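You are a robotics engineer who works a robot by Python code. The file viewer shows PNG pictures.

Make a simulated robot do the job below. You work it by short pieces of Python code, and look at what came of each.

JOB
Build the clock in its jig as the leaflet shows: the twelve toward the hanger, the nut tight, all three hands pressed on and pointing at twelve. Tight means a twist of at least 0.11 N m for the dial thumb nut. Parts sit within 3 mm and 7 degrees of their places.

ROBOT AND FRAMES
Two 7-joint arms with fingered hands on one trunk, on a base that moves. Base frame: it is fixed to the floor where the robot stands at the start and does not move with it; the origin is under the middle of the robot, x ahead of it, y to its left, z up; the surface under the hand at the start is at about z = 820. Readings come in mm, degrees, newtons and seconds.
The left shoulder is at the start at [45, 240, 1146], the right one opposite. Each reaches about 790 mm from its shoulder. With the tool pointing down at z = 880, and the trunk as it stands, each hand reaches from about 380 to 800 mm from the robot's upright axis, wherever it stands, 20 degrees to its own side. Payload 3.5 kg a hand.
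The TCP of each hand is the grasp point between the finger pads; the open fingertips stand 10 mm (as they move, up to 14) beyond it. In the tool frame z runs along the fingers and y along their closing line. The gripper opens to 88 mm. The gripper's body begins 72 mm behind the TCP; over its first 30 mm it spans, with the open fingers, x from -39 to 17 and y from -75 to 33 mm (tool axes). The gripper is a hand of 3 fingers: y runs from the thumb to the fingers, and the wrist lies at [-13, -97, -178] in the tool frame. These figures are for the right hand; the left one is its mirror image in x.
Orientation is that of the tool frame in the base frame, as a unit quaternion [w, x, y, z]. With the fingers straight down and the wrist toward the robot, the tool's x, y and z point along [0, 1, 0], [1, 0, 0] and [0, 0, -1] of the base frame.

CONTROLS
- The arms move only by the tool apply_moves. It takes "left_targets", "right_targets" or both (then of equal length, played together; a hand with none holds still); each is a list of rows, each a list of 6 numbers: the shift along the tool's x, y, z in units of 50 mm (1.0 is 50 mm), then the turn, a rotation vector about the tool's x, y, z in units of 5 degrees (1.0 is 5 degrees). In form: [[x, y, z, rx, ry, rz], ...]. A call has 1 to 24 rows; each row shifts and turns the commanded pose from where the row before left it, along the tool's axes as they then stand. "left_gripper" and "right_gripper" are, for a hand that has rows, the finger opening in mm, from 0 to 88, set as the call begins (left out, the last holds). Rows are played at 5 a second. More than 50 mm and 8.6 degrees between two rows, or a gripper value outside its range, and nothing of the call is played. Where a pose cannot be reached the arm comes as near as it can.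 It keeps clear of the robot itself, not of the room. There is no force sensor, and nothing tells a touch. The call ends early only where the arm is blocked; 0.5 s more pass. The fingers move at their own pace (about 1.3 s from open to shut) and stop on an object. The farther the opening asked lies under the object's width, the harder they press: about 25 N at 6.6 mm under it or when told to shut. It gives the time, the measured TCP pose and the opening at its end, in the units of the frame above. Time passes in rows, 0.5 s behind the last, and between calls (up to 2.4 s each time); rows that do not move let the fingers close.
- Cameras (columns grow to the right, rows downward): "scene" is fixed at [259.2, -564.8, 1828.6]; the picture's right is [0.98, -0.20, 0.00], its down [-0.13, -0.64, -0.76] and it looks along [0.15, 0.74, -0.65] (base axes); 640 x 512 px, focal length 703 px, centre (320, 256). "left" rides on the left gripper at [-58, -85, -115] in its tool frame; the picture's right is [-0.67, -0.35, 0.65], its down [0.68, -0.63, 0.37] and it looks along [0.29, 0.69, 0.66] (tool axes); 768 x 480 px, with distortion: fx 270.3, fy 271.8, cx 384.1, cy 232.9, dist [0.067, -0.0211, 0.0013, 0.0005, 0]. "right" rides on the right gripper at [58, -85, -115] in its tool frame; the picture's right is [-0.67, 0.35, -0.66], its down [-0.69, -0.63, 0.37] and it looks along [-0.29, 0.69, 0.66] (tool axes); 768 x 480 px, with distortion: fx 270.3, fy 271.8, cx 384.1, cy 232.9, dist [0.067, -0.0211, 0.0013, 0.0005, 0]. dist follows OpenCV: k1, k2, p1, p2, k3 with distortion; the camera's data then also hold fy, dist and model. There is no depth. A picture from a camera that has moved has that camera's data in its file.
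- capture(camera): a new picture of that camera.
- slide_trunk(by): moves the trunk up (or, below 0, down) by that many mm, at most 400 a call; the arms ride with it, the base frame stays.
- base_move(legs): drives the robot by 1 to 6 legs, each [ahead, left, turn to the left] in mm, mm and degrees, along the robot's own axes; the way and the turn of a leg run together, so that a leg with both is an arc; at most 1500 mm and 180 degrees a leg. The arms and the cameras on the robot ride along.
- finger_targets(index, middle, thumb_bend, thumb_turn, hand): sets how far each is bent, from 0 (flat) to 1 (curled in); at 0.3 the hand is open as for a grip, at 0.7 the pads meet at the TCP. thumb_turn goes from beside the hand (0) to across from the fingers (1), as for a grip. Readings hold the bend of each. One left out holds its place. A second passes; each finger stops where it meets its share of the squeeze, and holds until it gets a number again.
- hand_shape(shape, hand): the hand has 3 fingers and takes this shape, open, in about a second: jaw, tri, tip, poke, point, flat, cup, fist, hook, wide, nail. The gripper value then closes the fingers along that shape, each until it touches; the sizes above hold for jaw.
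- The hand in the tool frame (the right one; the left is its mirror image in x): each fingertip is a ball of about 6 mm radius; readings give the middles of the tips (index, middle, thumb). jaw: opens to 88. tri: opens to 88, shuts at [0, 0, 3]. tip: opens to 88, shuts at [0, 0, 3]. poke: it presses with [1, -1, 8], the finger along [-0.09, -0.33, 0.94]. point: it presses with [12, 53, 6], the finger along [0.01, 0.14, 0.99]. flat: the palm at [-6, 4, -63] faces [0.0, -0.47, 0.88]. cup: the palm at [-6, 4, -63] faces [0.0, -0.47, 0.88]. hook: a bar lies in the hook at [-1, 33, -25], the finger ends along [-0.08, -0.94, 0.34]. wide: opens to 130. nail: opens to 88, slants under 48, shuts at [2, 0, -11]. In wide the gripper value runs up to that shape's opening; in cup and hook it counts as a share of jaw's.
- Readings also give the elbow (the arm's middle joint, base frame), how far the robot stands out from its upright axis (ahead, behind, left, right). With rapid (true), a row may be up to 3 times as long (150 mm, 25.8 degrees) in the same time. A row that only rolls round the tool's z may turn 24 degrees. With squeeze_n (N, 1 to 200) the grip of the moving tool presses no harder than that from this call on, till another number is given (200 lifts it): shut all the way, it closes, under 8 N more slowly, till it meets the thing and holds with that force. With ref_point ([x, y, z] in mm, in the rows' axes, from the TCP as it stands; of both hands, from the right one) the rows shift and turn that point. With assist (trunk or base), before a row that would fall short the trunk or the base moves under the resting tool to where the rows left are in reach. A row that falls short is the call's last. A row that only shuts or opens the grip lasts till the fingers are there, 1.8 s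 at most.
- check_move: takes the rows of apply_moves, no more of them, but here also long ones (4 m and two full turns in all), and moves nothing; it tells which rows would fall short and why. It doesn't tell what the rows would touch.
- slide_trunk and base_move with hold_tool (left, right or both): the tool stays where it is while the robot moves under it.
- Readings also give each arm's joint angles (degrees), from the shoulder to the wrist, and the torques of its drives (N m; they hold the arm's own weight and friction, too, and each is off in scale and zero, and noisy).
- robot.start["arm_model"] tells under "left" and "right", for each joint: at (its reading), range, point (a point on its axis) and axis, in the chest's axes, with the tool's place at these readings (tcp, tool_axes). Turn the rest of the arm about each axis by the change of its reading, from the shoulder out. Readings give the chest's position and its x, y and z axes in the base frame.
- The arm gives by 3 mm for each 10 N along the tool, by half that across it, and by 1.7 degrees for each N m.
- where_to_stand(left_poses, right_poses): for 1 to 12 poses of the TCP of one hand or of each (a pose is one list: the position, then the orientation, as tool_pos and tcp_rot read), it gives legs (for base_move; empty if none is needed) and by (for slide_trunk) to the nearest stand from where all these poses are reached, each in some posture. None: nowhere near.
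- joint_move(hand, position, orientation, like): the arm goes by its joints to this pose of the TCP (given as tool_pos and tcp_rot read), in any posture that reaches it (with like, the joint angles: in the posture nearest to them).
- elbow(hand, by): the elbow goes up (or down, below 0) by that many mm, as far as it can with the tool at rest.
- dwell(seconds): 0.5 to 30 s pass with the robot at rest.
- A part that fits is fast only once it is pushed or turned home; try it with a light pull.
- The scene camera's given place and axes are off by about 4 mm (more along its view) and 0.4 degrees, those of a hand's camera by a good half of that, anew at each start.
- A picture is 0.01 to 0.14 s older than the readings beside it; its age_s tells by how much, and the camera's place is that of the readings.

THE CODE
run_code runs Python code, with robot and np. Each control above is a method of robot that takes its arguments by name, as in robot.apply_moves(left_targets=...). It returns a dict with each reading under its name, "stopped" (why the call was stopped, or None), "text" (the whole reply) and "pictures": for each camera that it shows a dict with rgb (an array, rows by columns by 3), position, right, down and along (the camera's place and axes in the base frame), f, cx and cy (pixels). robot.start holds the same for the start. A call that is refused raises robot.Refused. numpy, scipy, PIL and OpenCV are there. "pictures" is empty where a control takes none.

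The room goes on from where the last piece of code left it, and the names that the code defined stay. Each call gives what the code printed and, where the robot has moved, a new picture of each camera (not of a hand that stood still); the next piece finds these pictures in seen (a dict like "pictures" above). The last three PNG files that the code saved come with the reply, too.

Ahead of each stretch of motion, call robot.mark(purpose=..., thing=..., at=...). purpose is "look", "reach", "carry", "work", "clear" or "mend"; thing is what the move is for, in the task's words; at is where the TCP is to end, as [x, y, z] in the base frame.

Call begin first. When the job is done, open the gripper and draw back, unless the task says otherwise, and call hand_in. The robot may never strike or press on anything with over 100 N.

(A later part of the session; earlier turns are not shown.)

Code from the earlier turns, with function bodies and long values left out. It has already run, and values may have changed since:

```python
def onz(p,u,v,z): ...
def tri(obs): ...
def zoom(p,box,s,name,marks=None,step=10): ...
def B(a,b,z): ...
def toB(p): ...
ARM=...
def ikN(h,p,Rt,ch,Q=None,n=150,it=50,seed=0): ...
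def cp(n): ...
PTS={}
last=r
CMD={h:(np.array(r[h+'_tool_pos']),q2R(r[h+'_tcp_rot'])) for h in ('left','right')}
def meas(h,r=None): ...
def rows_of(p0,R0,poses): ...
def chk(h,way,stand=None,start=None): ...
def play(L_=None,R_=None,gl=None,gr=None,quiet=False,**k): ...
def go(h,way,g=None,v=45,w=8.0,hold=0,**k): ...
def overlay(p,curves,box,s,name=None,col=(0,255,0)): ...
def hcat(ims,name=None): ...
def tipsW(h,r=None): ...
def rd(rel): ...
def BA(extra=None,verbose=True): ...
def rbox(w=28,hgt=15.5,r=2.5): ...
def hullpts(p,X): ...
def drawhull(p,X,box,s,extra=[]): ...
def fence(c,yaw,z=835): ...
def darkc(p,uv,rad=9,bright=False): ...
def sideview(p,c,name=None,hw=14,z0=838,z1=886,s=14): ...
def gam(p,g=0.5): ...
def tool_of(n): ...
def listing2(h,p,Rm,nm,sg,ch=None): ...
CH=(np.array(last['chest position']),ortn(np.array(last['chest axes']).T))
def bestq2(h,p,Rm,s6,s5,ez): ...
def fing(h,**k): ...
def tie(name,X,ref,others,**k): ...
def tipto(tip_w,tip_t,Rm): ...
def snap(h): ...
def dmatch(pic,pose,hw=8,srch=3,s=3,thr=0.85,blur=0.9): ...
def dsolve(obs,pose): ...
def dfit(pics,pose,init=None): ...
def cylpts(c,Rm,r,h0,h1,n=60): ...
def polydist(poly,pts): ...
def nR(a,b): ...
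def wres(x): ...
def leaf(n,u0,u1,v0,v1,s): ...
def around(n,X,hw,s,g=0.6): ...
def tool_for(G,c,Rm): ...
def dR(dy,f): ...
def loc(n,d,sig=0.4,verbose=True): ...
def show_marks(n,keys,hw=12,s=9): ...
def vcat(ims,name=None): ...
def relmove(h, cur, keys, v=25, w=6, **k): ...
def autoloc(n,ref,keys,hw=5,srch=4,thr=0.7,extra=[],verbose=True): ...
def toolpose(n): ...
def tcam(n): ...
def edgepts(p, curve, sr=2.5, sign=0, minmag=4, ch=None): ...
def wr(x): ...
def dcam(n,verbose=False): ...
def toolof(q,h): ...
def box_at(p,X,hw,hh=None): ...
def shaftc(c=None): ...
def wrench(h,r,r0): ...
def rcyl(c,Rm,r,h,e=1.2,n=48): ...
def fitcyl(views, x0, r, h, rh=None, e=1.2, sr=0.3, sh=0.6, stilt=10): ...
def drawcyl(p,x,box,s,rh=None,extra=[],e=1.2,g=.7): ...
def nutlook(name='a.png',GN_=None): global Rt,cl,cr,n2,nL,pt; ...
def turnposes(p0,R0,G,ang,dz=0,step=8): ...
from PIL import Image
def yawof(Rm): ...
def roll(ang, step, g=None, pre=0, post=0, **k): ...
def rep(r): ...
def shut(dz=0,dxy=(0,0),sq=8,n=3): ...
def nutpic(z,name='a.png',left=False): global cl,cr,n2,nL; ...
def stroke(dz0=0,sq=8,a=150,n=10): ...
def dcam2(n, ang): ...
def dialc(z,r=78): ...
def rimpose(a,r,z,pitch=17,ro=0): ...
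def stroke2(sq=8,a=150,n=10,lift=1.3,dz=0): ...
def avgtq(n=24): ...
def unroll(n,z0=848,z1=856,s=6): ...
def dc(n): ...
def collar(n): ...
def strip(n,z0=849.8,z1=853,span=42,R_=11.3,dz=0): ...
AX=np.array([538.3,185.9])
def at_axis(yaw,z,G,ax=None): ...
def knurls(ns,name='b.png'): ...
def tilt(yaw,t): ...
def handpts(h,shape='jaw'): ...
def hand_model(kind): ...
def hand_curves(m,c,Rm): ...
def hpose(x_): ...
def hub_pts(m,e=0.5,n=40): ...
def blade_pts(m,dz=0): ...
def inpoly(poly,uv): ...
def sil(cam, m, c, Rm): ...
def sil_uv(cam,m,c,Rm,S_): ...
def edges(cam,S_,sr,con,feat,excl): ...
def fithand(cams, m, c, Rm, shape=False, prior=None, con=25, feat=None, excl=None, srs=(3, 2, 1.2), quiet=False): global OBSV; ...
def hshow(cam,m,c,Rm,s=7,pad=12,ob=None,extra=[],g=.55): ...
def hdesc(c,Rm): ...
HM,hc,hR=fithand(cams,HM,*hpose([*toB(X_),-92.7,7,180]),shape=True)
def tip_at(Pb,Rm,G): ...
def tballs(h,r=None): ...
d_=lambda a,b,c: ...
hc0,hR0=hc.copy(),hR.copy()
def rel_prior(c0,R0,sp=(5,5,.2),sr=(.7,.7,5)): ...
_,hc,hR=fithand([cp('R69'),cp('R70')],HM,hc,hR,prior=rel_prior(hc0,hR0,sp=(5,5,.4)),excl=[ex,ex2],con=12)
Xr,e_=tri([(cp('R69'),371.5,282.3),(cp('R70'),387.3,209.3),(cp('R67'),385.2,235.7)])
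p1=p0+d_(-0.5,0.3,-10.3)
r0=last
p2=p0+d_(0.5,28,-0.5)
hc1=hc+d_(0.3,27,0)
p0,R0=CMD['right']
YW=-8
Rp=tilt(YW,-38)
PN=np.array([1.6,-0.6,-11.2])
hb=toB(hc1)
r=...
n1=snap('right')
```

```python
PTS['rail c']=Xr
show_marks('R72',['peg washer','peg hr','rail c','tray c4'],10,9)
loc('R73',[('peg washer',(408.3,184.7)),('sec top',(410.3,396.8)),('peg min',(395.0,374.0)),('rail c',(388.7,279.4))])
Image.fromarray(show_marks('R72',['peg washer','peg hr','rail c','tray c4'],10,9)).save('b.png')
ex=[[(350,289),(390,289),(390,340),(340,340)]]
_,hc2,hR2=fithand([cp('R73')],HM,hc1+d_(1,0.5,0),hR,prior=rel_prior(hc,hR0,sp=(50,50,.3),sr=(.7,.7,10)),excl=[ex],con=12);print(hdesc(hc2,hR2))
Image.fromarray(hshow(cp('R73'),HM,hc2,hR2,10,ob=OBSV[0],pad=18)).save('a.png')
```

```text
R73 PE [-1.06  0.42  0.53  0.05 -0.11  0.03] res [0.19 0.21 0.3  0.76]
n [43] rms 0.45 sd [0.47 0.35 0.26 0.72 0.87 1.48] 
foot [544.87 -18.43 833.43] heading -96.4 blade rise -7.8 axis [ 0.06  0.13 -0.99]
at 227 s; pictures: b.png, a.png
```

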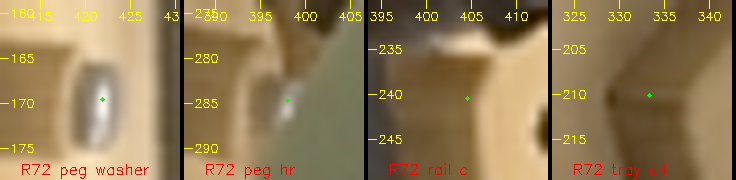

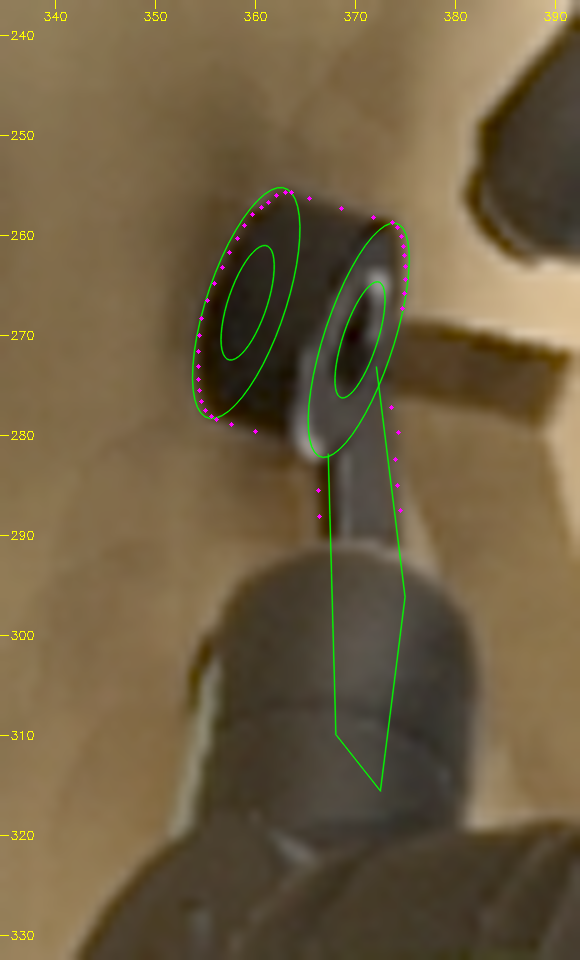

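```python
HM['th']=1.4;HM['bl']=[(6.3,2.9),(31.1,4.8),(45.5,0)];HM['zb']=0.9
hc,hR=hc2,hR2;pt,Rt=toolpose('R73');PC=np.array([2.2,-0.8,-11.4]);cur=toB(pt+Rt@PC);tg=toB(hc+hR[:,2]*1.5);tg[2]=831.3;print(cur,tg)
p0,R0=CMD['right'];p1=p0+d_(*(tg-cur));r0=last
r=go('right',[(p1+[0,0,4],R0,5),(p1,R0,2)],quiet=True);print(wrench('right',r,r0),toB(meas('right')[0]-p1))
na=snap('right')
r=play(R_=[CMD['right']]*5,gr=0,squeeze_n=4)
nb=snap('right')
hcat([zoom(gam(cp(n),.5),(345,235,425,335),9,None) for n in (na,nb)],'a.png')
```

```text
[543.35 -18.85 838.96] [544.95 -18.23 831.3 ]
[ 1.13 -0.78 -0.1 ] [-1.92  0.88 -1.1 ]
t 229.8 chest [25.5, 128.2, 1144.2]
right [512.3 181.4 825.6] B [542.86 -25.61 825.6 ] err [-1.71 -0.41 -0.9 ] rot err [0.15 0.19 0.  ] w 10.6 
   q [85.4, 30.8, -95.9, 98.2, 91.3, -132.1, 134.9] el [460.1, -1.7, 1098.7] tips [[2.5, 10.3, -10.9], [-7.3, -2.3, -42.8], [1.8, -12.2, -11.9]]
at 230 s; pictures: scene, right, a.png
```

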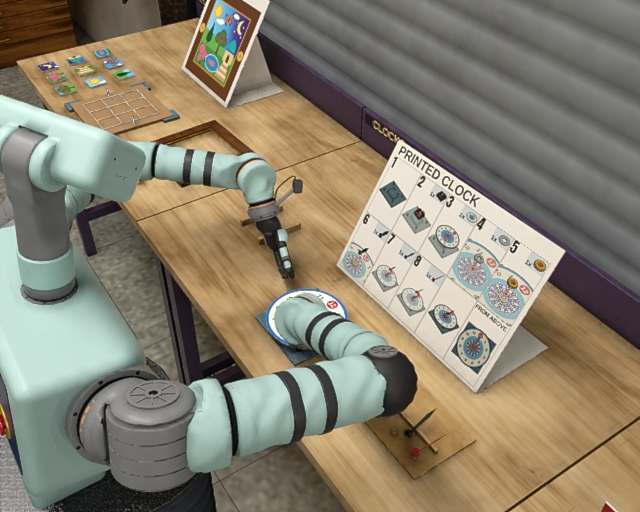

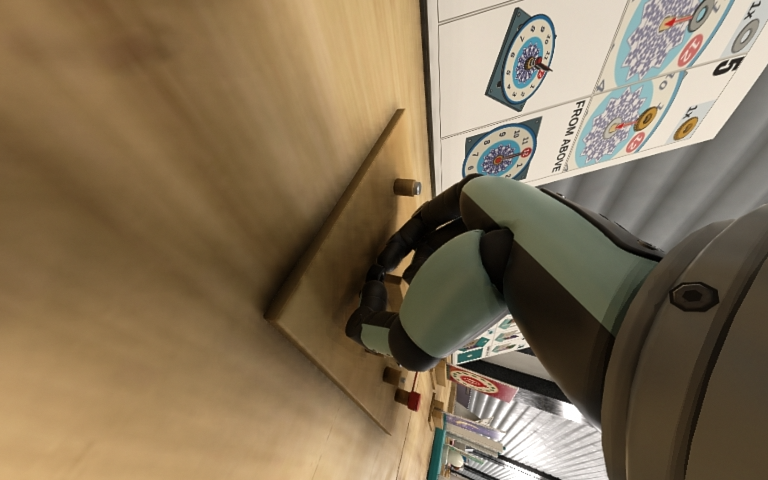

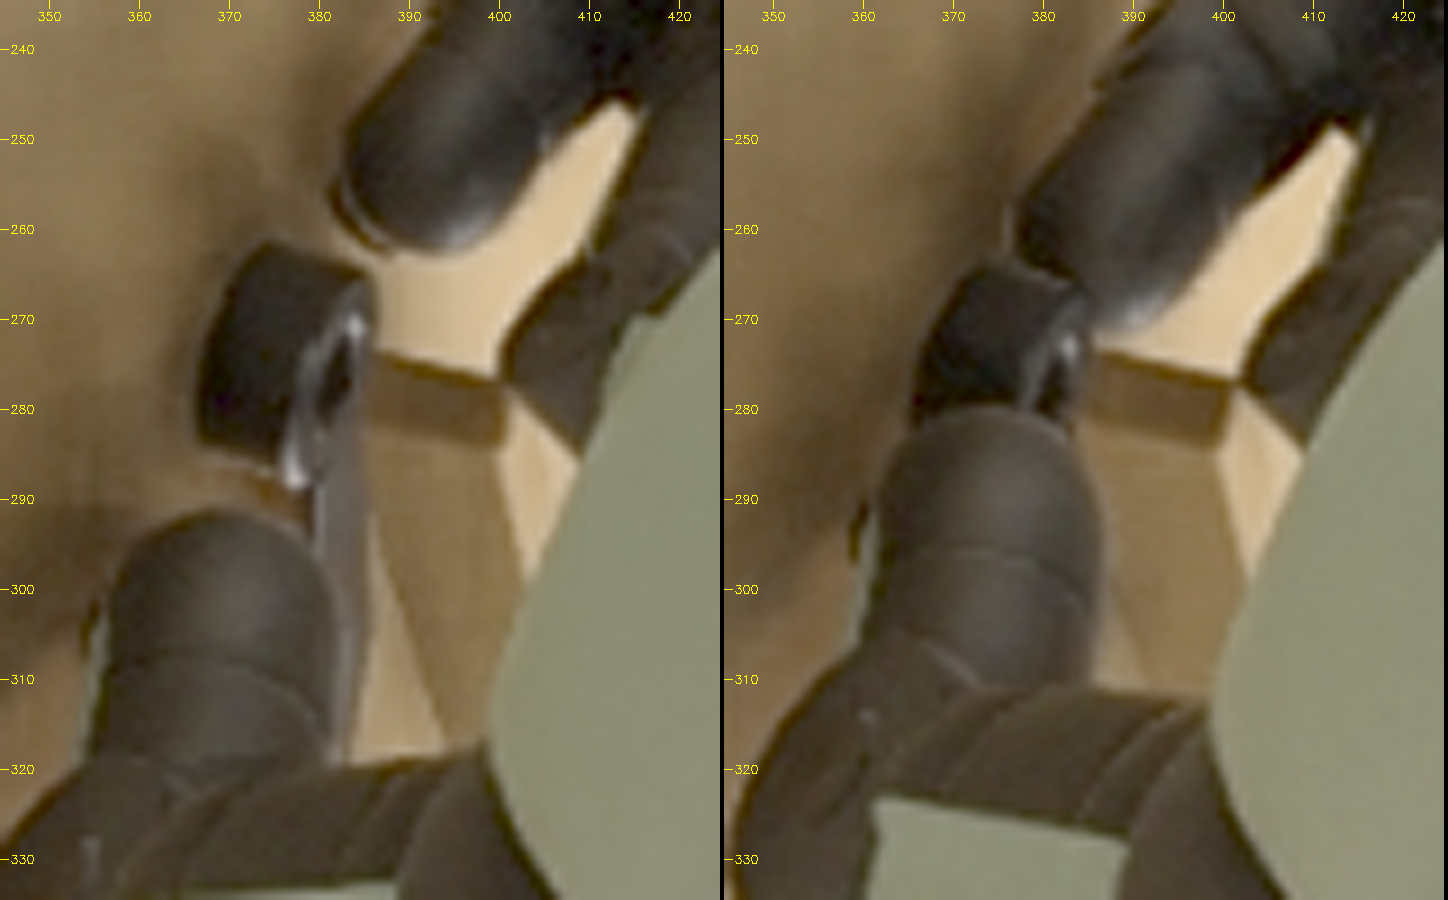

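```python
PC=np.array([2.15,-0.95,-11.4]);p0,R0=CMD['right'];P0_=toB(p0+R0@PC);print(P0_)
ZOFF=P0_[2]-831.7   # commanded minus true height of the pinch
def flipA():
    out=[tip_at(P0_+[0,0,4],R0,PC),tip_at(P0_+[0,0,11],R0,PC),tip_at(P0_+[-1,1,19],tilt(YW,-32),PC)]
    n=12
    for i in range(1,n+1):
        s=i/n;t=-32+s*94;dep=7+t+38
        z=max(826+45.5*np.sin(np.radians(min(dep+8,90)))+7,851)+ZOFF
        out.append(tip_at((P0_[0]-1-s*13,P0_[1]+1+s*17,z),tilt(YW,t),PC))
    return out
FA=flipA()
for p,Rm in FA: print(toB(p+Rm@PC),end=' ')
chk('right',FA)
for t in(30,45,62): listing2('right',*tip_at((531,0,878),tilt(YW,t),PC),'t%d'%t,-1)
Q,err,pts=ikN('right',*FA[-1],CH,n=300,it=70);ok=(err<1)&(Q[:,5]<0)&(Q[:,4]>0)
for i in np.argsort(pts[ok][:,3,2])[::12]: print(np.round(Q[ok][i]),np.round(toB(pts[ok][i,3])),np.round(toB(pts[ok][i,5])))
```

```text
[544.87 -17.12 834.16]
[544.87 -17.12 838.16] [544.87 -17.12 845.16] [543.87 -16.12 853.16] [542.79 -14.7  857.4 ] [541.71 -13.29 862.63] [540.62 -11.87 867.35] [539.54 -10.45 871.48] [538.46  -9.04 874.93] [537.37  -7.62 877.65] [536.29  -6.2  879.58] [535.21  -4.79 880.68] [534.12  -3.37 880.96] [533.04  -1.95 880.96] [531.96  -0.54 880.96] [530.87   0.88 880.96] every row is in reach
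right fingertips at the last pose, as now bent (base frame): [[501.0, 204.0, 880.0], [497.0, 168.0, 886.0], [480.0, 197.0, 880.0]]
t30 154 [  19   -1   -4  122   44 -105   65] mar 22 elz 846 (846..1275)
t45 44 [ 104   57 -132  122   -8  -48 -157] mar 15 elz 1214 (1188..1244)
t45 113 [ 14   1   0 121  53 -90  61] mar 23 elz 841 (841..1147)
t62 77 [  87   63 -120  118  -33  -47 -141] mar 26 elz 1154 (1028..1206)
t62 81 [  9   7  -1 116  64 -69  56] mar 28 elz 840 (838..1016)
[ 10.  -2.   5. 117.  65. -78.  51.] [ 149. -123.  838.] [ 414. -138.  946.]
[ 15. -21.  21. 117.  65. -95.  41.] [162. -32. 858.] [ 414. -138.  946.]
[ 15. -21.  21. 117.  65. -95.  41.] [162. -32. 858.] [ 414. -138.  946.]
[ 21.  47. -32. 118.  43. -34.  94.] [ 207. -337.  932.] [ 414. -138.  946.]
[ 37.  62. -56. 118.   9. -26. 138.] [ 258. -371. 1009.] [ 414. -138.  946.]
at 230 s; pictures: scene
```

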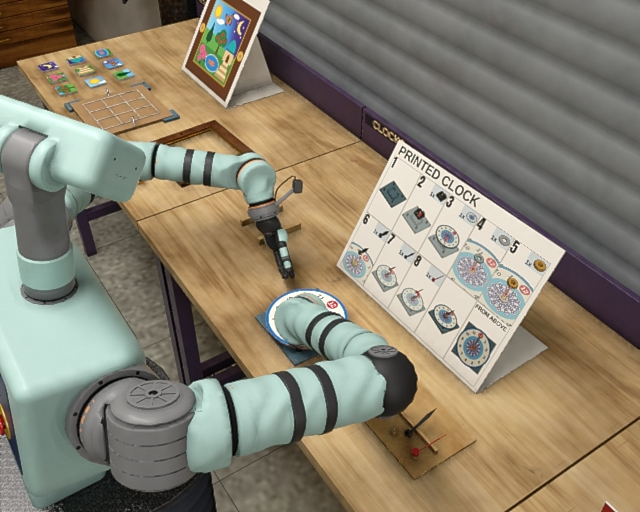

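```python
robot.mark(purpose='work',thing='hour hand',at=[float(v) for v in FA[-1][0]])
r=play(R_=FA)
n1=snap('right');print(n1)
hcat([zoom(gam(cp(n1),.5),(290,200,450,360),6,None),show_marks(n1,['peg washer','sec top','peg hr','rail c','tray c4'],10,9)],'a.png')
```

```text
t 234.0 chest [25.3, 127.9, 1144.2]
right [489.8 209.2 872.8] B [532.54   8.63 872.8 ] err [-0.09 -1.21 -0.91] rot err [-0.23  0.16 -0.16] w 6.0 
   q [33.4, 60.6, -51.3, 118.5, 14.9, -25.9, 130.7] el [366.1, -247.8, 1003.0] tips [[3.0, 7.3, -11.1], [-7.3, -2.4, -44.8], [2.1, -11.5, -11.4]]
R76
at 234 s; pictures: scene, right, a.png
```

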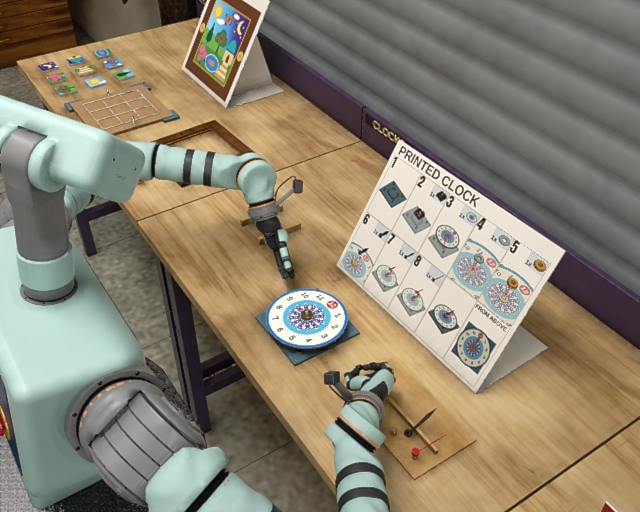

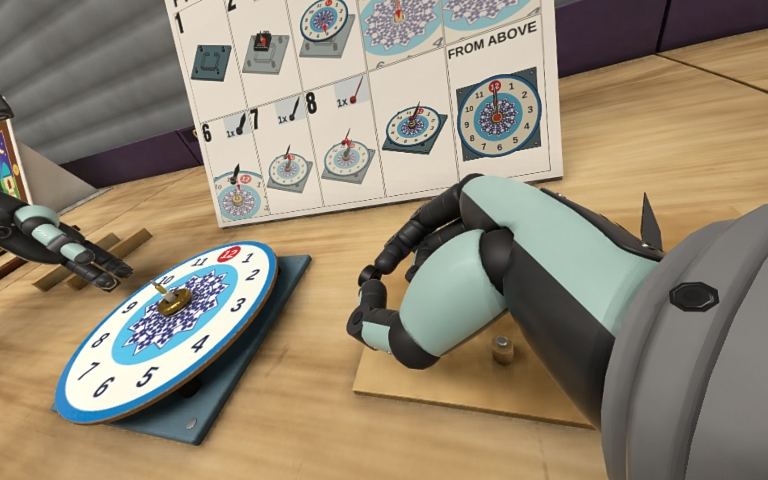

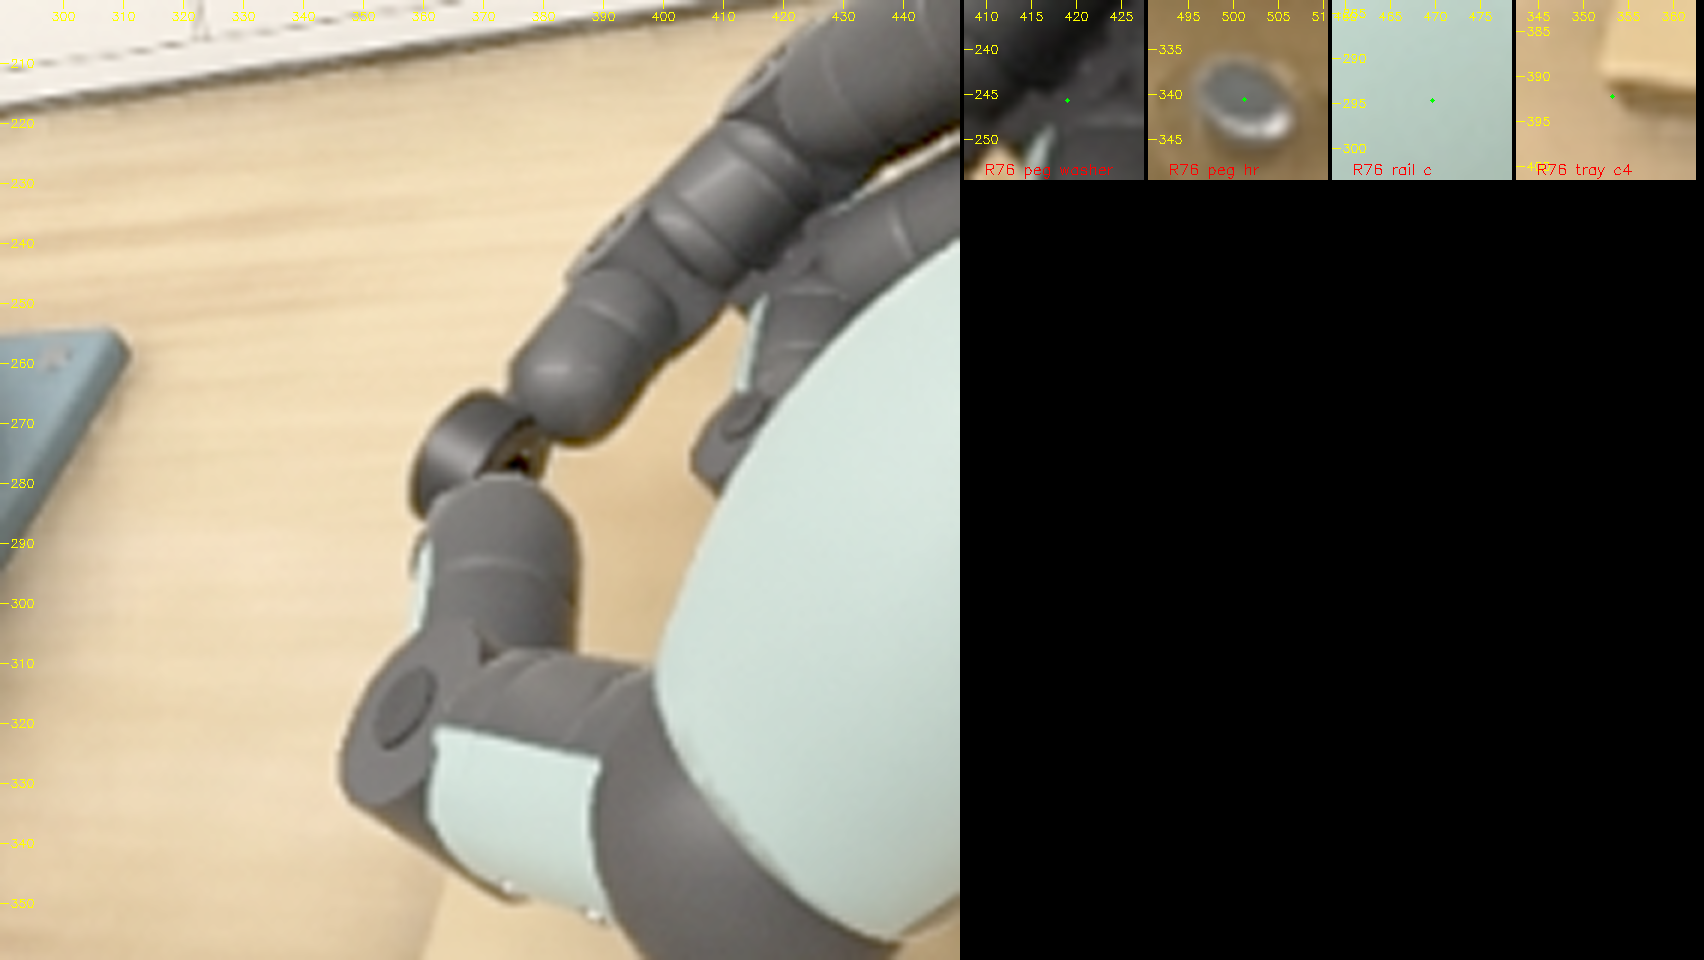

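```python
nL=snap('left');cl=dcam(nL);cr=dcam(n1)
pt,Rt=toolof(cr,'right');print('tool by dial',toB(pt),'by reading',toB(toolpose(n1)[0]))
pt75,Rt75=toolpose('R75');G0=(Rt75.T@(hc-pt75),Rt75.T@hR);print(G0)
c_,R_=pt+Rt@(G0[0]+[1.5,0,2.5]),Rt@G0[1];print(hdesc(c_,R_))
hcat([hshow(cl,HM,c_,R_,10,pad=25),zoom(gam(cl,.55),box_at(cl,c_-[0,0,15],45),9,None),hshow(cr,HM,c_,R_,7,pad=18)],'a.png')
```

```text
L45 dial seen at [537.62 186.57 849.06] twelve 0.74 tilt [-0.1  0. ] n 22 rms 0.08
R76 dial seen at [539.05 185.34 847.33] twelve 0.62 tilt [-0.09  0.13] n 22 rms 0.12
tool by dial [532.89  11.29 871.77] by reading [533.85   9.46 871.98]
(array([  3.14,  -0.96, -11.71]), array([[-0.7 ,  0.01,  0.72],
       [ 0.03, -1.  ,  0.04],
       [ 0.71,  0.05,  0.7 ]]))
foot [531.11   5.54 880.2 ] heading 77.1 blade rise -72.3 axis [0.18 0.94 0.3 ]
at 234 s; pictures: none, as the robot has not moved
```

```python
hcat([hshow(cl,HM,c_,R_,10,pad=25),zoom(gam(cl,.55),box_at(cl,c_-[0,0,15],45),9,None),hshow(cr,HM,c_,R_,7,pad=18)],'a.png')
```

```text
at 234 s; pictures: none, as the robot has not moved
```

```python
ims=[hshow(cl,HM,c_,R_,10,pad=25),zoom(gam(cl,.55),box_at(cl,c_-[0,0,15],45),9,None),hshow(cr,HM,c_,R_,7,pad=18)]
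print([i.shape for i in ims]);Image.fromarray(ims[0]).save('a.png');Image.fromarray(ims[1]).save('b.png');Image.fromarray(ims[2]).save('c.png')
```

```text
[(1070, 1190, 3), (810, 810, 3), (672, 406, 3)]
at 234 s; pictures: a.png, b.png, c.png
```

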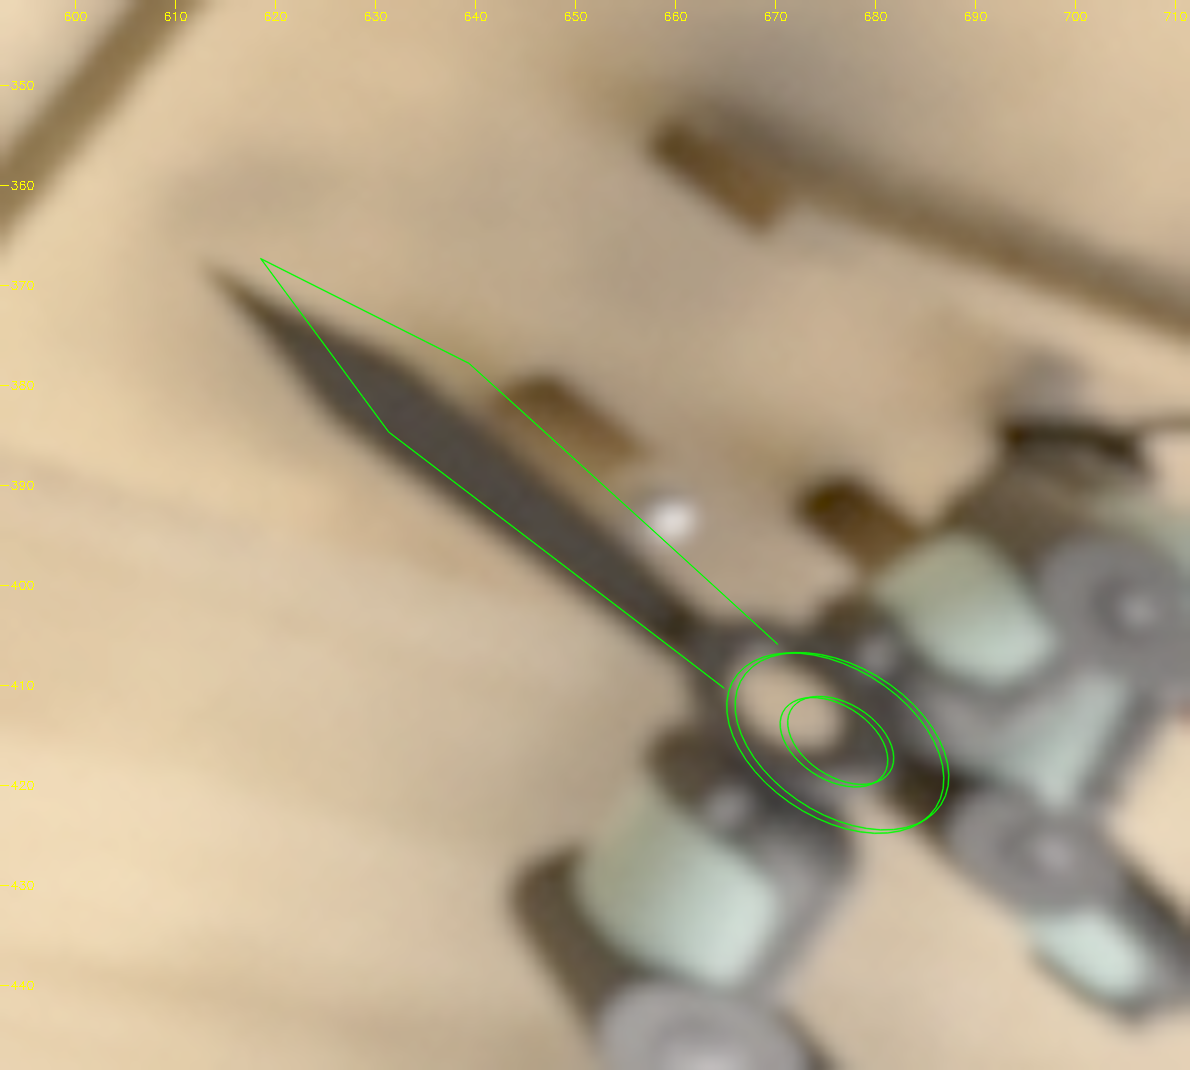

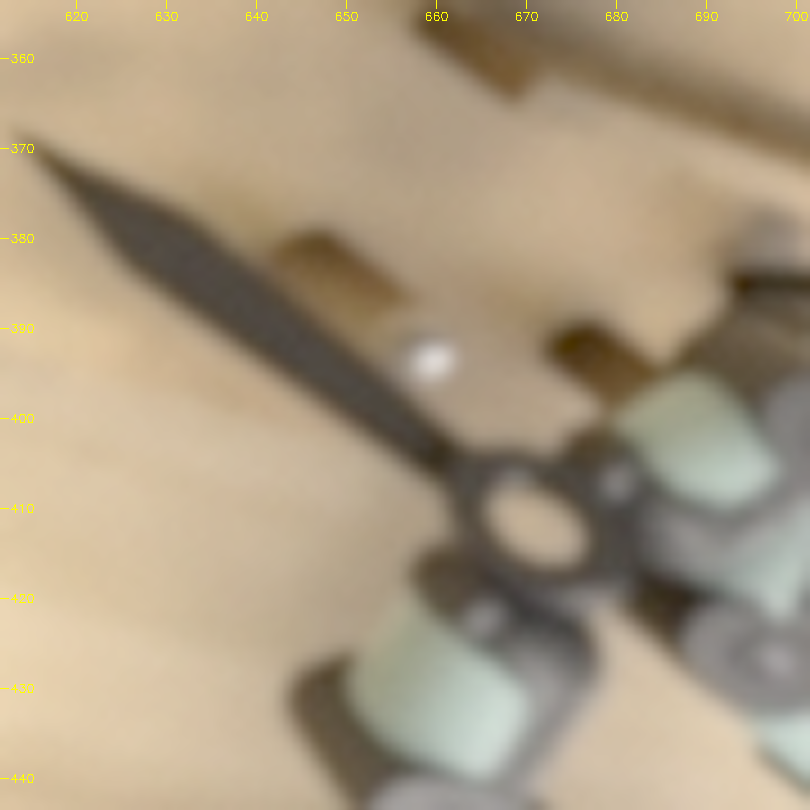

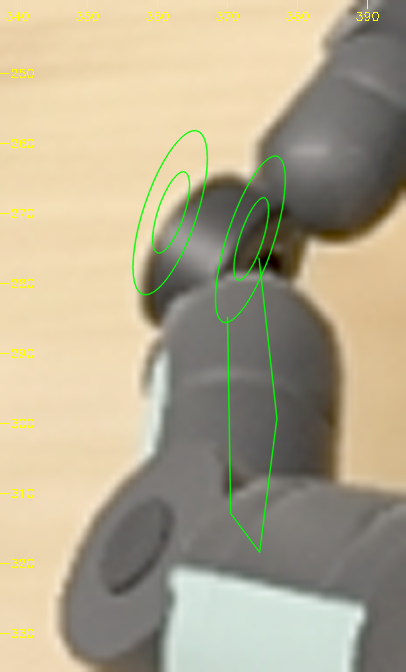

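```python
exL=[[(672,395),(720,380),(720,450),(640,450),(655,413),(668,419),(682,412)]];exR=[[(358,284),(368,278),(380,279),(390,290),(390,340),(340,340)],[(374,268),(374,250),(400,250),(400,276),(382,274)]]
ci=pt+Rt@(G0[0]+[-1.8,0,3.8])
_,c2,R2=fithand([cl,cr],HM,ci,R_,excl=[exL,exR],con=15,srs=(4,3,2,1.5));print(hdesc(c2,R2))
G1=(Rt.T@(c2-pt),Rt.T@R2);print(G1);print('tip',toB(c2+R2@[45.5,0,0.9]),'balls',[toB(pt+Rt@np.array(t)) for t in last['right_fingertips']])
print('balls in hub frame',[R2.T@(pt+Rt@np.array(t)-c2) for t in last['right_fingertips']])
hcat([hshow(cl,HM,c2,R2,9,pad=14,ob=OBSV[0]),hshow(cr,HM,c2,R2,8,pad=18,ob=OBSV[1])],'a.png')
```

```text
n [57, 24] rms 0.29 sd [0.12 0.13 0.13 1.57 0.45 1.39] 
foot [529.82   5.67 876.69] heading 92.2 blade rise -74.6 axis [0.41 0.88 0.24]
(array([ 1.51, -2.24, -7.61]), array([[-0.73,  0.22,  0.65],
       [-0.04, -0.96,  0.27],
       [ 0.68,  0.17,  0.71]]))
tip [529.71  18.52 833.04] balls [array([538.92,   1.93, 879.61]), array([524.33, -30.89, 886.4 ]), array([520.22,   3.98, 879.03])]
balls in hub frame [array([-3.9 , -9.43,  1.1 ]), array([-18.98,  -8.12, -32.16]), array([-2.6 ,  8.38, -4.85])]
at 234 s; pictures: a.png
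```

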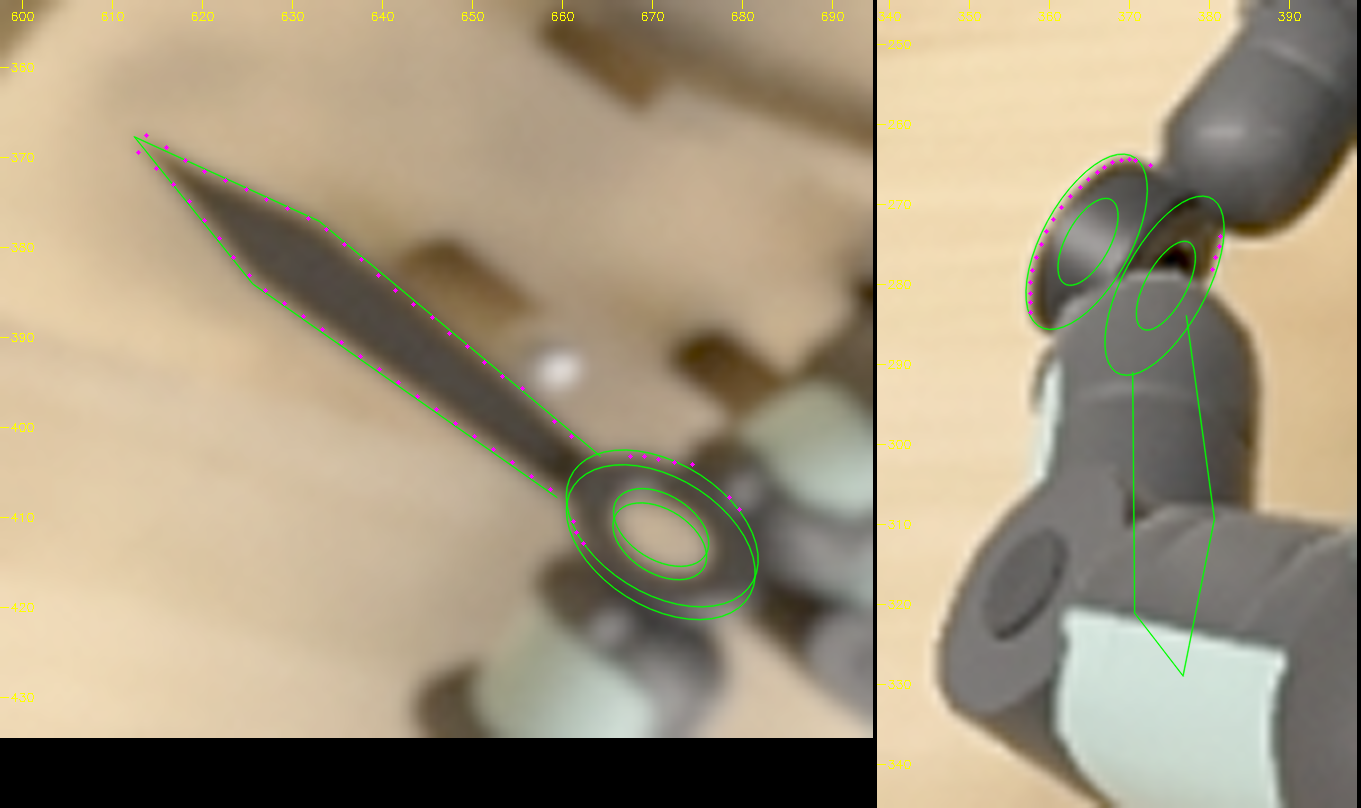

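```python
p0,R0=CMD['right'];PV=np.array([2.2,-1.7,-8.0])
cur=toB(pt+Rt@PV);offs=toB(p0+R0@PV)-cur;print(cur,offs)
tipP=np.array([529.7,22.0,825.5]);Lp=np.linalg.norm(cur-toB(c2+R2@[45.5,0,0.9]));u_=np.array([np.cos(np.radians(86)),np.sin(np.radians(86)),0]);print(Lp)
FB=[tip_at(cur+offs+[0,2.5,-4],R0,PV),tip_at(cur+offs+[0,3,-7],R0,PV)]
ths=[21,27,33,39,45,51,57,63,69,75,81,86];ts=[61,59,55,50,44,38,31,24,17,10,4,0]
for th,t in zip(ths,ts):
    s=np.sin(np.radians(min(th,55)))*Lp+1.5*min(1,(th-15)/12)-max(0,th-55)/31*5
    P_=tipP-u_*s+[0,0,Lp*np.cos(np.radians(th))+(th-15)/71*1.0]
    FB.append(tip_at(P_+offs*[1,1,1],tilt(YW,t),PV))
for p,Rm in FB: print(toB(p+Rm@PV)-offs,end=' ')
chk('right',FB)
```

```text
[530.35   5.57 877.48] [ 0.2  -1.59  1.93]
46.29689938595342
[530.35   8.07 873.48] [530.35   8.57 870.48] [528.49   4.7  868.81] [528.13  -0.46 866.92] [527.84  -4.65 864.58] [527.56  -8.56 861.82] [527.31 -12.15 858.66] [527.09 -15.39 855.14] [526.97 -17.01 851.31] [527.04 -16.04 847.19] [527.11 -15.08 842.85] [527.17 -14.11 838.33] [527.24 -13.14 833.67] [527.3  -12.34 829.73] every row is in reach
right fingertips at the last pose, as now bent (base frame): [[503.0, 188.0, 833.0], [495.0, 176.0, 867.0], [484.0, 183.0, 833.0]]
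at 234 s; pictures: scene
```

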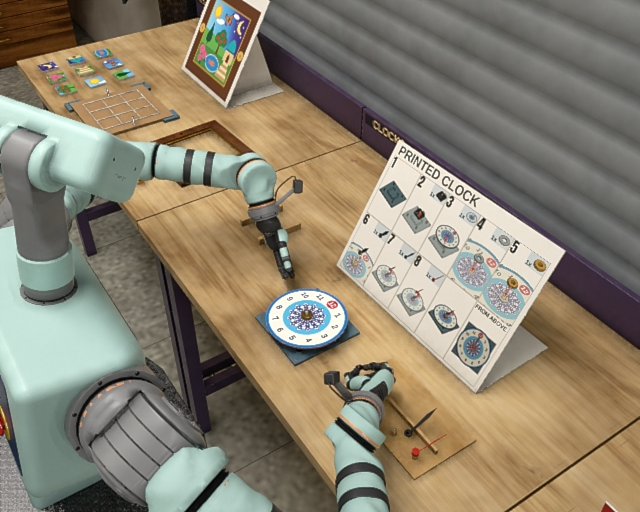

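```python
robot.mark(purpose='work',thing='hour hand',at=[float(v) for v in FB[-1][0]])
r=play(R_=FB)
n1=snap('right');nL=snap('left');cl=dcam(nL);print(n1)
hcat([zoom(gam(cp(n1),.5),(290,190,450,350),5,None),zoom(gam(cl,.55),box_at(cl,B(528,0,830),55),8,None)],'a.png')
```

```text
t 237.2 chest [25.3, 128.1, 1143.9]
right [496.9 183.3 822.9] B [529.32 -18.04 822.9 ] err [ 1.05 -1.39 -0.76] rot err [-0.2   0.3  -0.07] w 0.2 
   q [68.2, 50.6, -78.3, 118.1, 61.1, -99.4, 127.8] el [452.3, -133.7, 1065.5] tips [[4.4, 2.7, -10.3], [-7.3, -2.1, -47.2], [2.3, -6.5, -11.3]]
L46 dial seen at [537.59 186.54 849.19] twelve 0.73 tilt [-0.09 -0.01] n 21 rms 0.09
R77
at 237 s; pictures: scene, right, a.png
```

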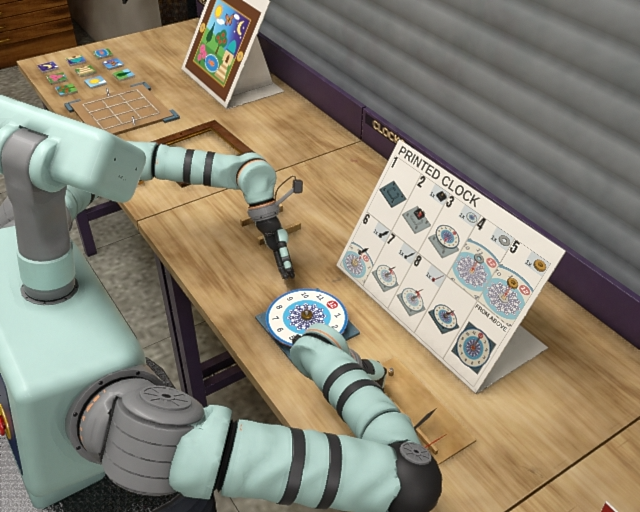

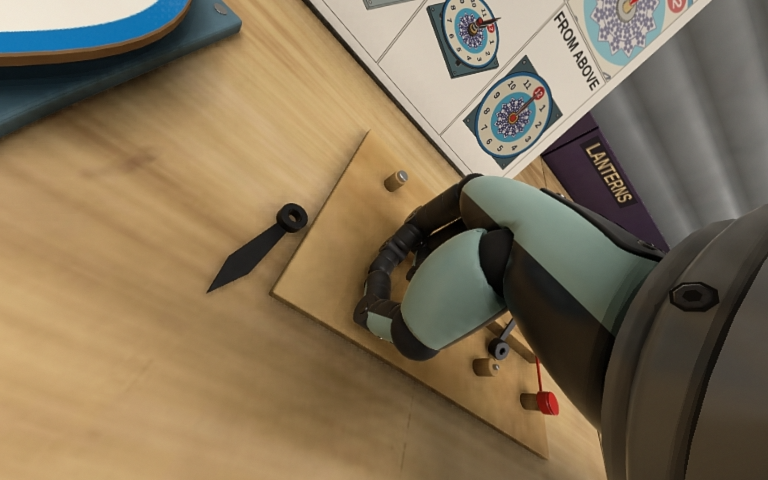

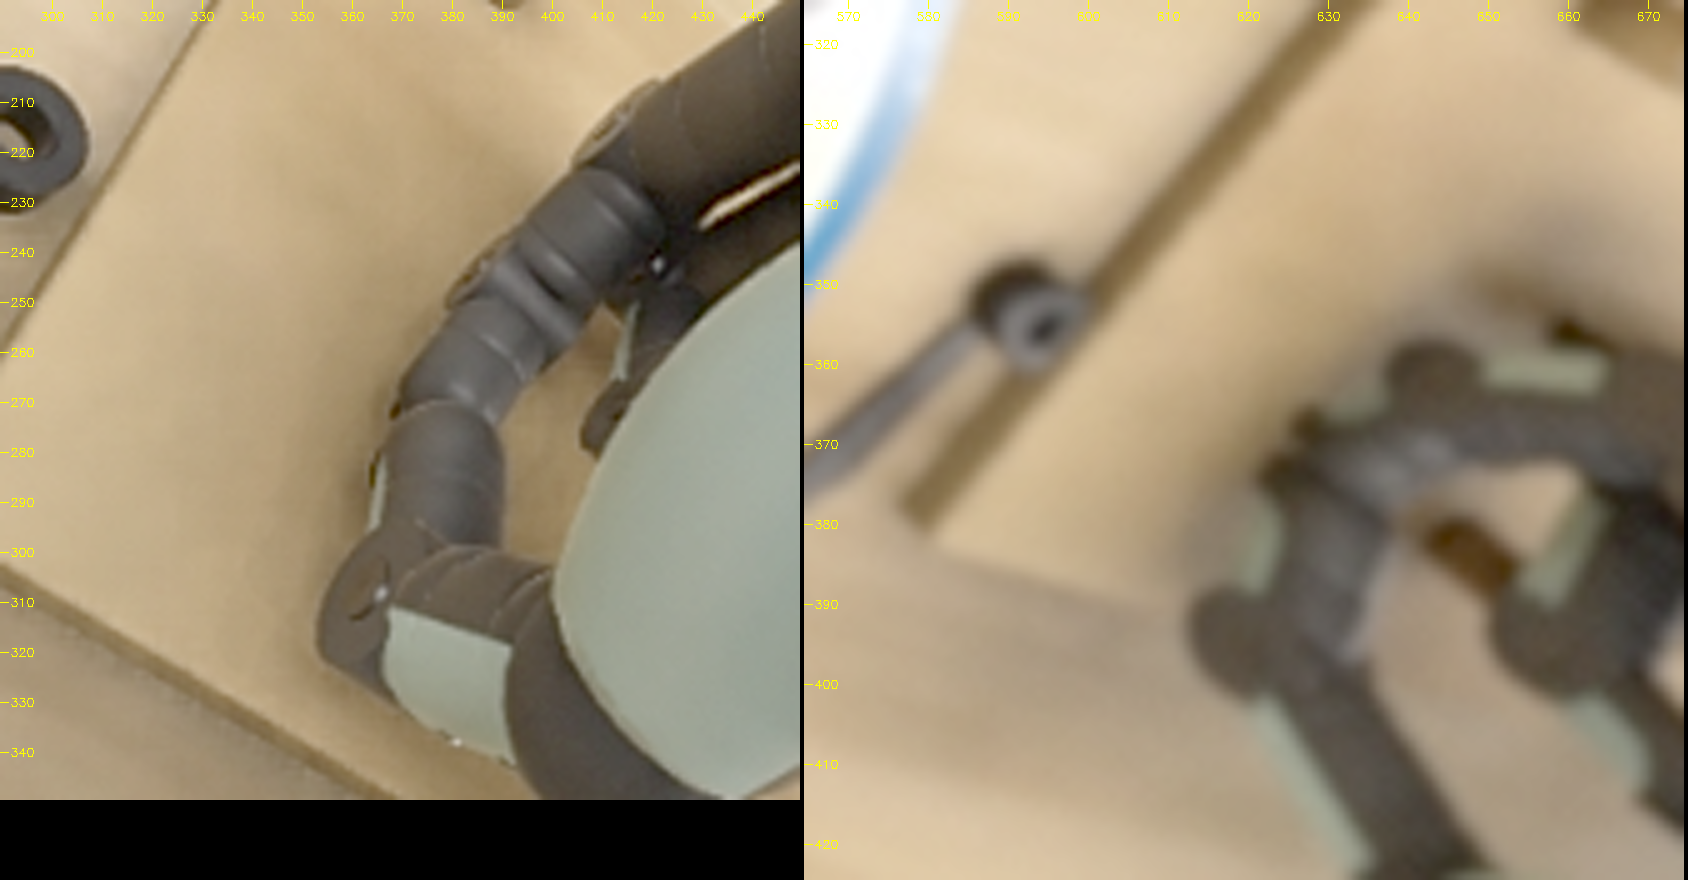

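```python
Image.fromarray(show_marks('R77',['peg washer','sec top','peg min','min hub','sFR'],10,9)).save('b.png')
cr=cp('R77');X_,e_=tri([(cr,294,217.5),(cl,594,355.3)]);print(toB(X_),e_);T_=toB(onz(cr,207,292.5,821.5));print(T_)
hd=np.degrees(np.arctan2(T_[1]-toB(X_)[1],T_[0]-toB(X_)[0]))
for nm,x_ in [('up',[*toB(X_)[:2],820.8,hd,0,0]),('down',[*toB(X_)[:2],827.5,hd,7,180])]:
    _,c2,R2=fithand([cr,cl],HM,*hpose(x_),con=15,srs=(4,3,2,1.5));print(nm,hdesc(c2,R2))
    if nm=='up':hc,hR=c2,R2;im=[hshow(cr,HM,c2,R2,7,pad=8,ob=OBSV[0]),hshow(cl,HM,c2,R2,9,pad=8,ob=OBSV[1])]
hcat(im,'a.png')
```

```text
[532.15  36.42 824.74] [0.11, 0.11]
[487.44  45.82 821.5 ]
n [114, 54] rms 0.33 sd [0.07 0.07 0.09 1.07 0.32 0.14] 
up foot [532.45  37.   820.17] heading 168.6 blade rise -2.1 axis [-0.03  0.02  1.  ]
n [113, 45] rms 0.38 sd [0.08 0.05 0.09 0.9  0.36 0.17] 
down foot [531.75  37.14 826.61] heading 168.6 blade rise -9.7 axis [ 0.16 -0.05 -0.99]
at 237 s; pictures: b.png, a.png
```

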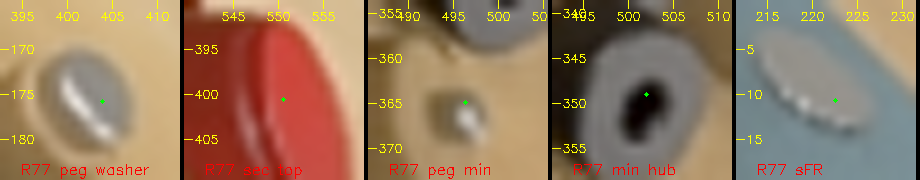

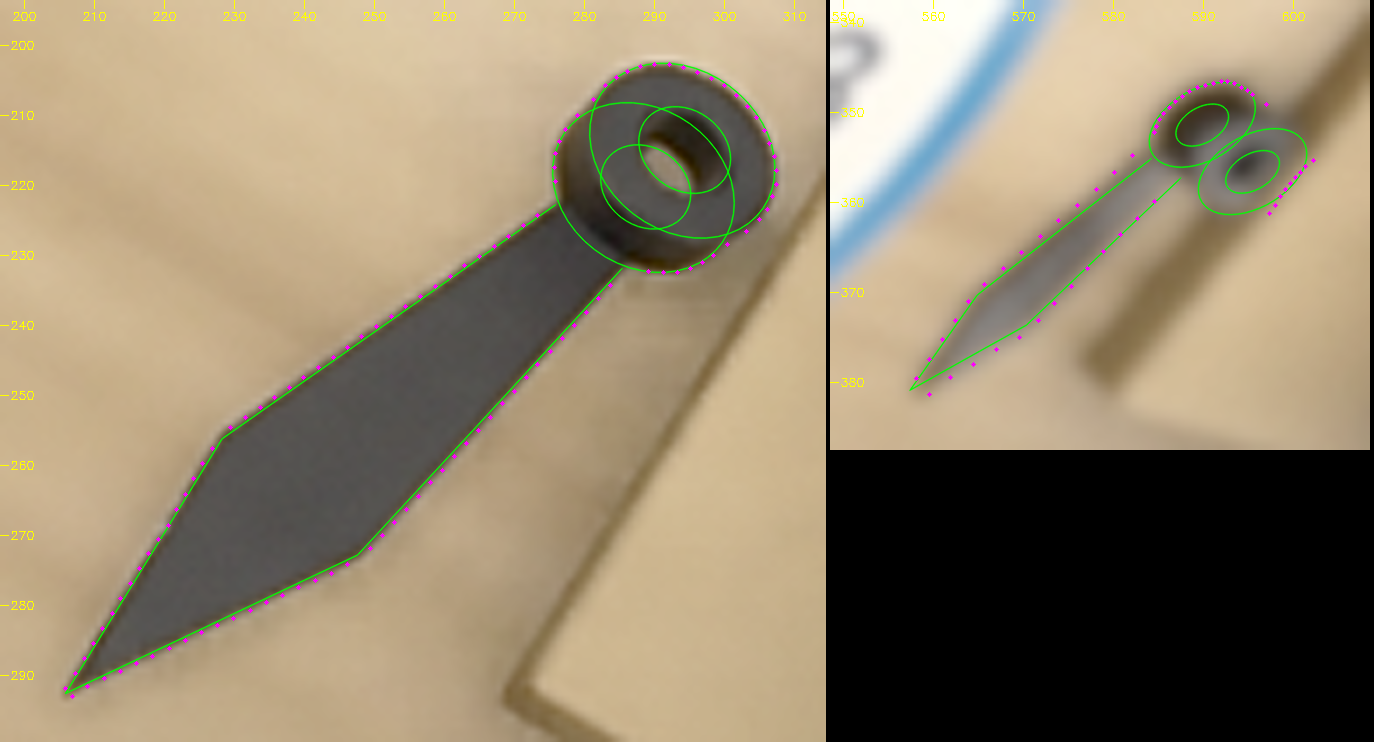

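```python
print(ARM['right']['rng'].tolist())
def best(h,p,Rm,ch=None,n=160):
    Q,err,pts=ikN(h,p,Rm,ch or CH,n=n,it=60);ok=err<1;rg=ARM[h]['rng'];o=[]
    for sg in(-1,1):
        m=ok&(np.sign(Q[:,5])==sg)&(Q[:,2]*(1 if h=='right' else 1)<60)
        if m.any():
            mar=np.minimum(Q[m]-rg[:,0],rg[:,1]-Q[m]).min(1);i=mar.argmax();o.append('%2.0f %s ez%.0f'%(mar[i],np.round(Q[m][i]).astype(int).tolist(),pts[m][i,3,2]))
        else:o.append('--')
    return '%-52s| %s'%tuple(o)
for y_ in(-20,-35,-50,-65,-90,-120,-150,180,150): print('shaft',y_,best('right',B(*AX,858),rd(y_)))
for y_ in(-35,-50,-65): print('shaft t20',y_,best('right',B(*AX,858),tilt(y_,20)))
for y_ in(-60,-80,-100,-130,180,160,120,80): print('bench',y_,best('right',B(480,55,816),rd(y_)))
```

```text
[[-66.0, 170.0], [-23.0, 147.0], [-147.0, 147.0], [2.0, 144.0], [-164.0, 164.0], [-164.0, 164.0], [-172.0, 172.0]]
shaft -20 27 [69, 5, -60, 84, 69, -136, 145] ez994            | 31 [113, 9, -110, 85, -133, 85, -77] ez1201
shaft -35 17 [126, -3, -126, 76, 118, -74, 155] ez1234        | 28 [110, 5, -106, 77, -134, 98, -76] ez1180
shaft -50 10 [123, -6, -126, 67, 132, -84, 162] ez1216        | 24 [107, 1, -103, 68, -135, 109, -76] ez1160
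shaft -65  4 [83, -6, -66, 56, 110, -160, -156] ez1050        | 20 [104, -3, -100, 56, -137, 120, -75] ez1141
shaft -90  9 [92, -14, -71, 31, 121, -151, -147] ez1084       | 10 [99, -13, -90, 31, -151, 138, -81] ez1105
shaft -120 --                                                  | --
shaft -150 --                                                  | --
shaft 180 --                                                  | --
shaft 150 24 [85, 1, -57, 32, 139, -118, -66] ez1072          | 27 [93, 4, -87, 32, -82, 105, 37] ez1102
shaft t20 -35 21 [52, 1, -50, 93, 43, -133, 151] ez928            | 28 [59, 6, -57, 94, 136, 133, -117] ez954
shaft t20 -50  9 [45, -14, -39, 85, 24, -138, 152] ez913          | 27 [117, 4, -116, 86, -130, 86, -35] ez1212
shaft t20 -65 20 [84, 3, -79, 77, 98, -144, -145] ez1059          | 25 [110, 2, -108, 77, -137, 105, -41] ez1173
bench -60  4 [25, -19, -27, 98, 15, -156, 140] ez874          | 32 [107, 18, -114, 100, -132, 102, -46] ez1181
bench -80  7 [79, 20, -82, 91, 132, -157, -124] ez1053        | 36 [102, 17, -109, 91, -128, 111, -42] ez1158
bench -100 12 [82, 18, -83, 83, 140, -152, -114] ez1064        | 40 [99, 17, -105, 83, -122, 117, -35] ez1142
bench -130 16 [88, 19, -91, 73, 148, -131, -110] ez1094        | 41 [93, 18, -97, 73, -117, 123, -21] ez1114
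bench 180 17 [73, 24, -67, 71, 147, -129, -73] ez1035         | 50 [86, 27, -89, 71, -95, 108, 22] ez1095
bench 160 26 [63, 25, -53, 76, 138, -127, -57] ez997          | 56 [84, 33, -88, 76, -86, 94, 43] ez1094
bench 120 47 [50, 30, -41, 91, 117, -106, -33] ez955          | 53 [58, 38, -55, 91, -111, 89, 88] ez1001
bench 80 36 [37, 30, -33, 108, 87, -92, 0] ez915             | 31 [47, 42, -49, 108, -133, 74, 140] ez971
at 237 s; pictures: none, as the robot has not moved
```

```python
loc('R77',[('peg washer',(403.9,175.6)),('sec top',(551.6,400.8)),('peg min',(496.5,366.0)),('min hub',(501.6,351.0)),('sFR',(220.8,8.3))])
_,hc,hR=fithand([cp('R77')],HM,hc,hR,prior=lambda c,Rm:np.r_[(c[2]-820.4)/.3,toB(Rm[:,2])[:2]/.01],con=15);print(hdesc(hc,hR))
hb=toB(hc);PN=np.array([1.9,-0.5,-11.4]);p0,R0=CMD['right'];Ps=toB(p0+R0@PN);YP=230
def spin(P0,y0,P1,y1,n,G,zf=None,bow=(0,0)):
    out=[]
    for i in range(1,n+1):
        s=i/n;e=.55*s+.45*s*s*(3-2*s);P_=np.array(P0)*(1-e)+np.array(P1)*e;P_[:2]+=np.array(bow)*np.sin(np.pi*e)
        if zf:P_[2]=zf(s)
        out.append(tip_at(P_,rd(y0+(y1-y0)*e),G))
    return out
SP=[tip_at(Ps+[0,0,10],R0,PN),tip_at(Ps+[0,2,24],rd(YW+4),PN)]+spin(Ps+[0,2,24],YW+4,(hb[0],hb[1],848),YP,16,PN,zf=lambda s:858+14*np.sin(np.pi*s)-10*s,bow=(-18,0))+[tip_at((hb[0],hb[1],843),rd(YP),PN),tip_at((hb[0],hb[1],839),rd(YP),PN)]
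print(robot.check_move(right_targets=rows_of(p0,R0,SP),rapid=True)['text'] if 0 else robot.check_move(right_targets=rows_of(p0,R0,SP))['text'])
print(best('right',*SP[-1]));print(best('right',*tip_at((543,50,826),rd(YP),PN)))
```

```text
R77 PE [ 0.05 -0.13  1.17 -0.03  0.06 -0.05] res [0.26 1.1  0.18 1.36 0.19]
n [114] rms 0.18 sd [0.19 0.06 0.25 0.58 0.6  0.07] 
foot [531.83  36.69 821.51] heading 168.6 blade rise 0.9 axis [ 0.02 -0.    1.  ]
every row is in reach
right fingertips at the last pose, as now bent (base frame): [[480.0, 229.0, 836.0], [471.0, 238.0, 873.0], [480.0, 239.0, 838.0]]
15 [84, 17, -80, 61, 149, -149, -107] ez1076        | 39 [96, 17, -102, 61, -115, 125, -34] ez1126
16 [89, 12, -91, 51, 148, -136, -122] ez1089        | 35 [93, 12, -99, 51, -122, 129, -40] ez1104
at 237 s; pictures: scene
```

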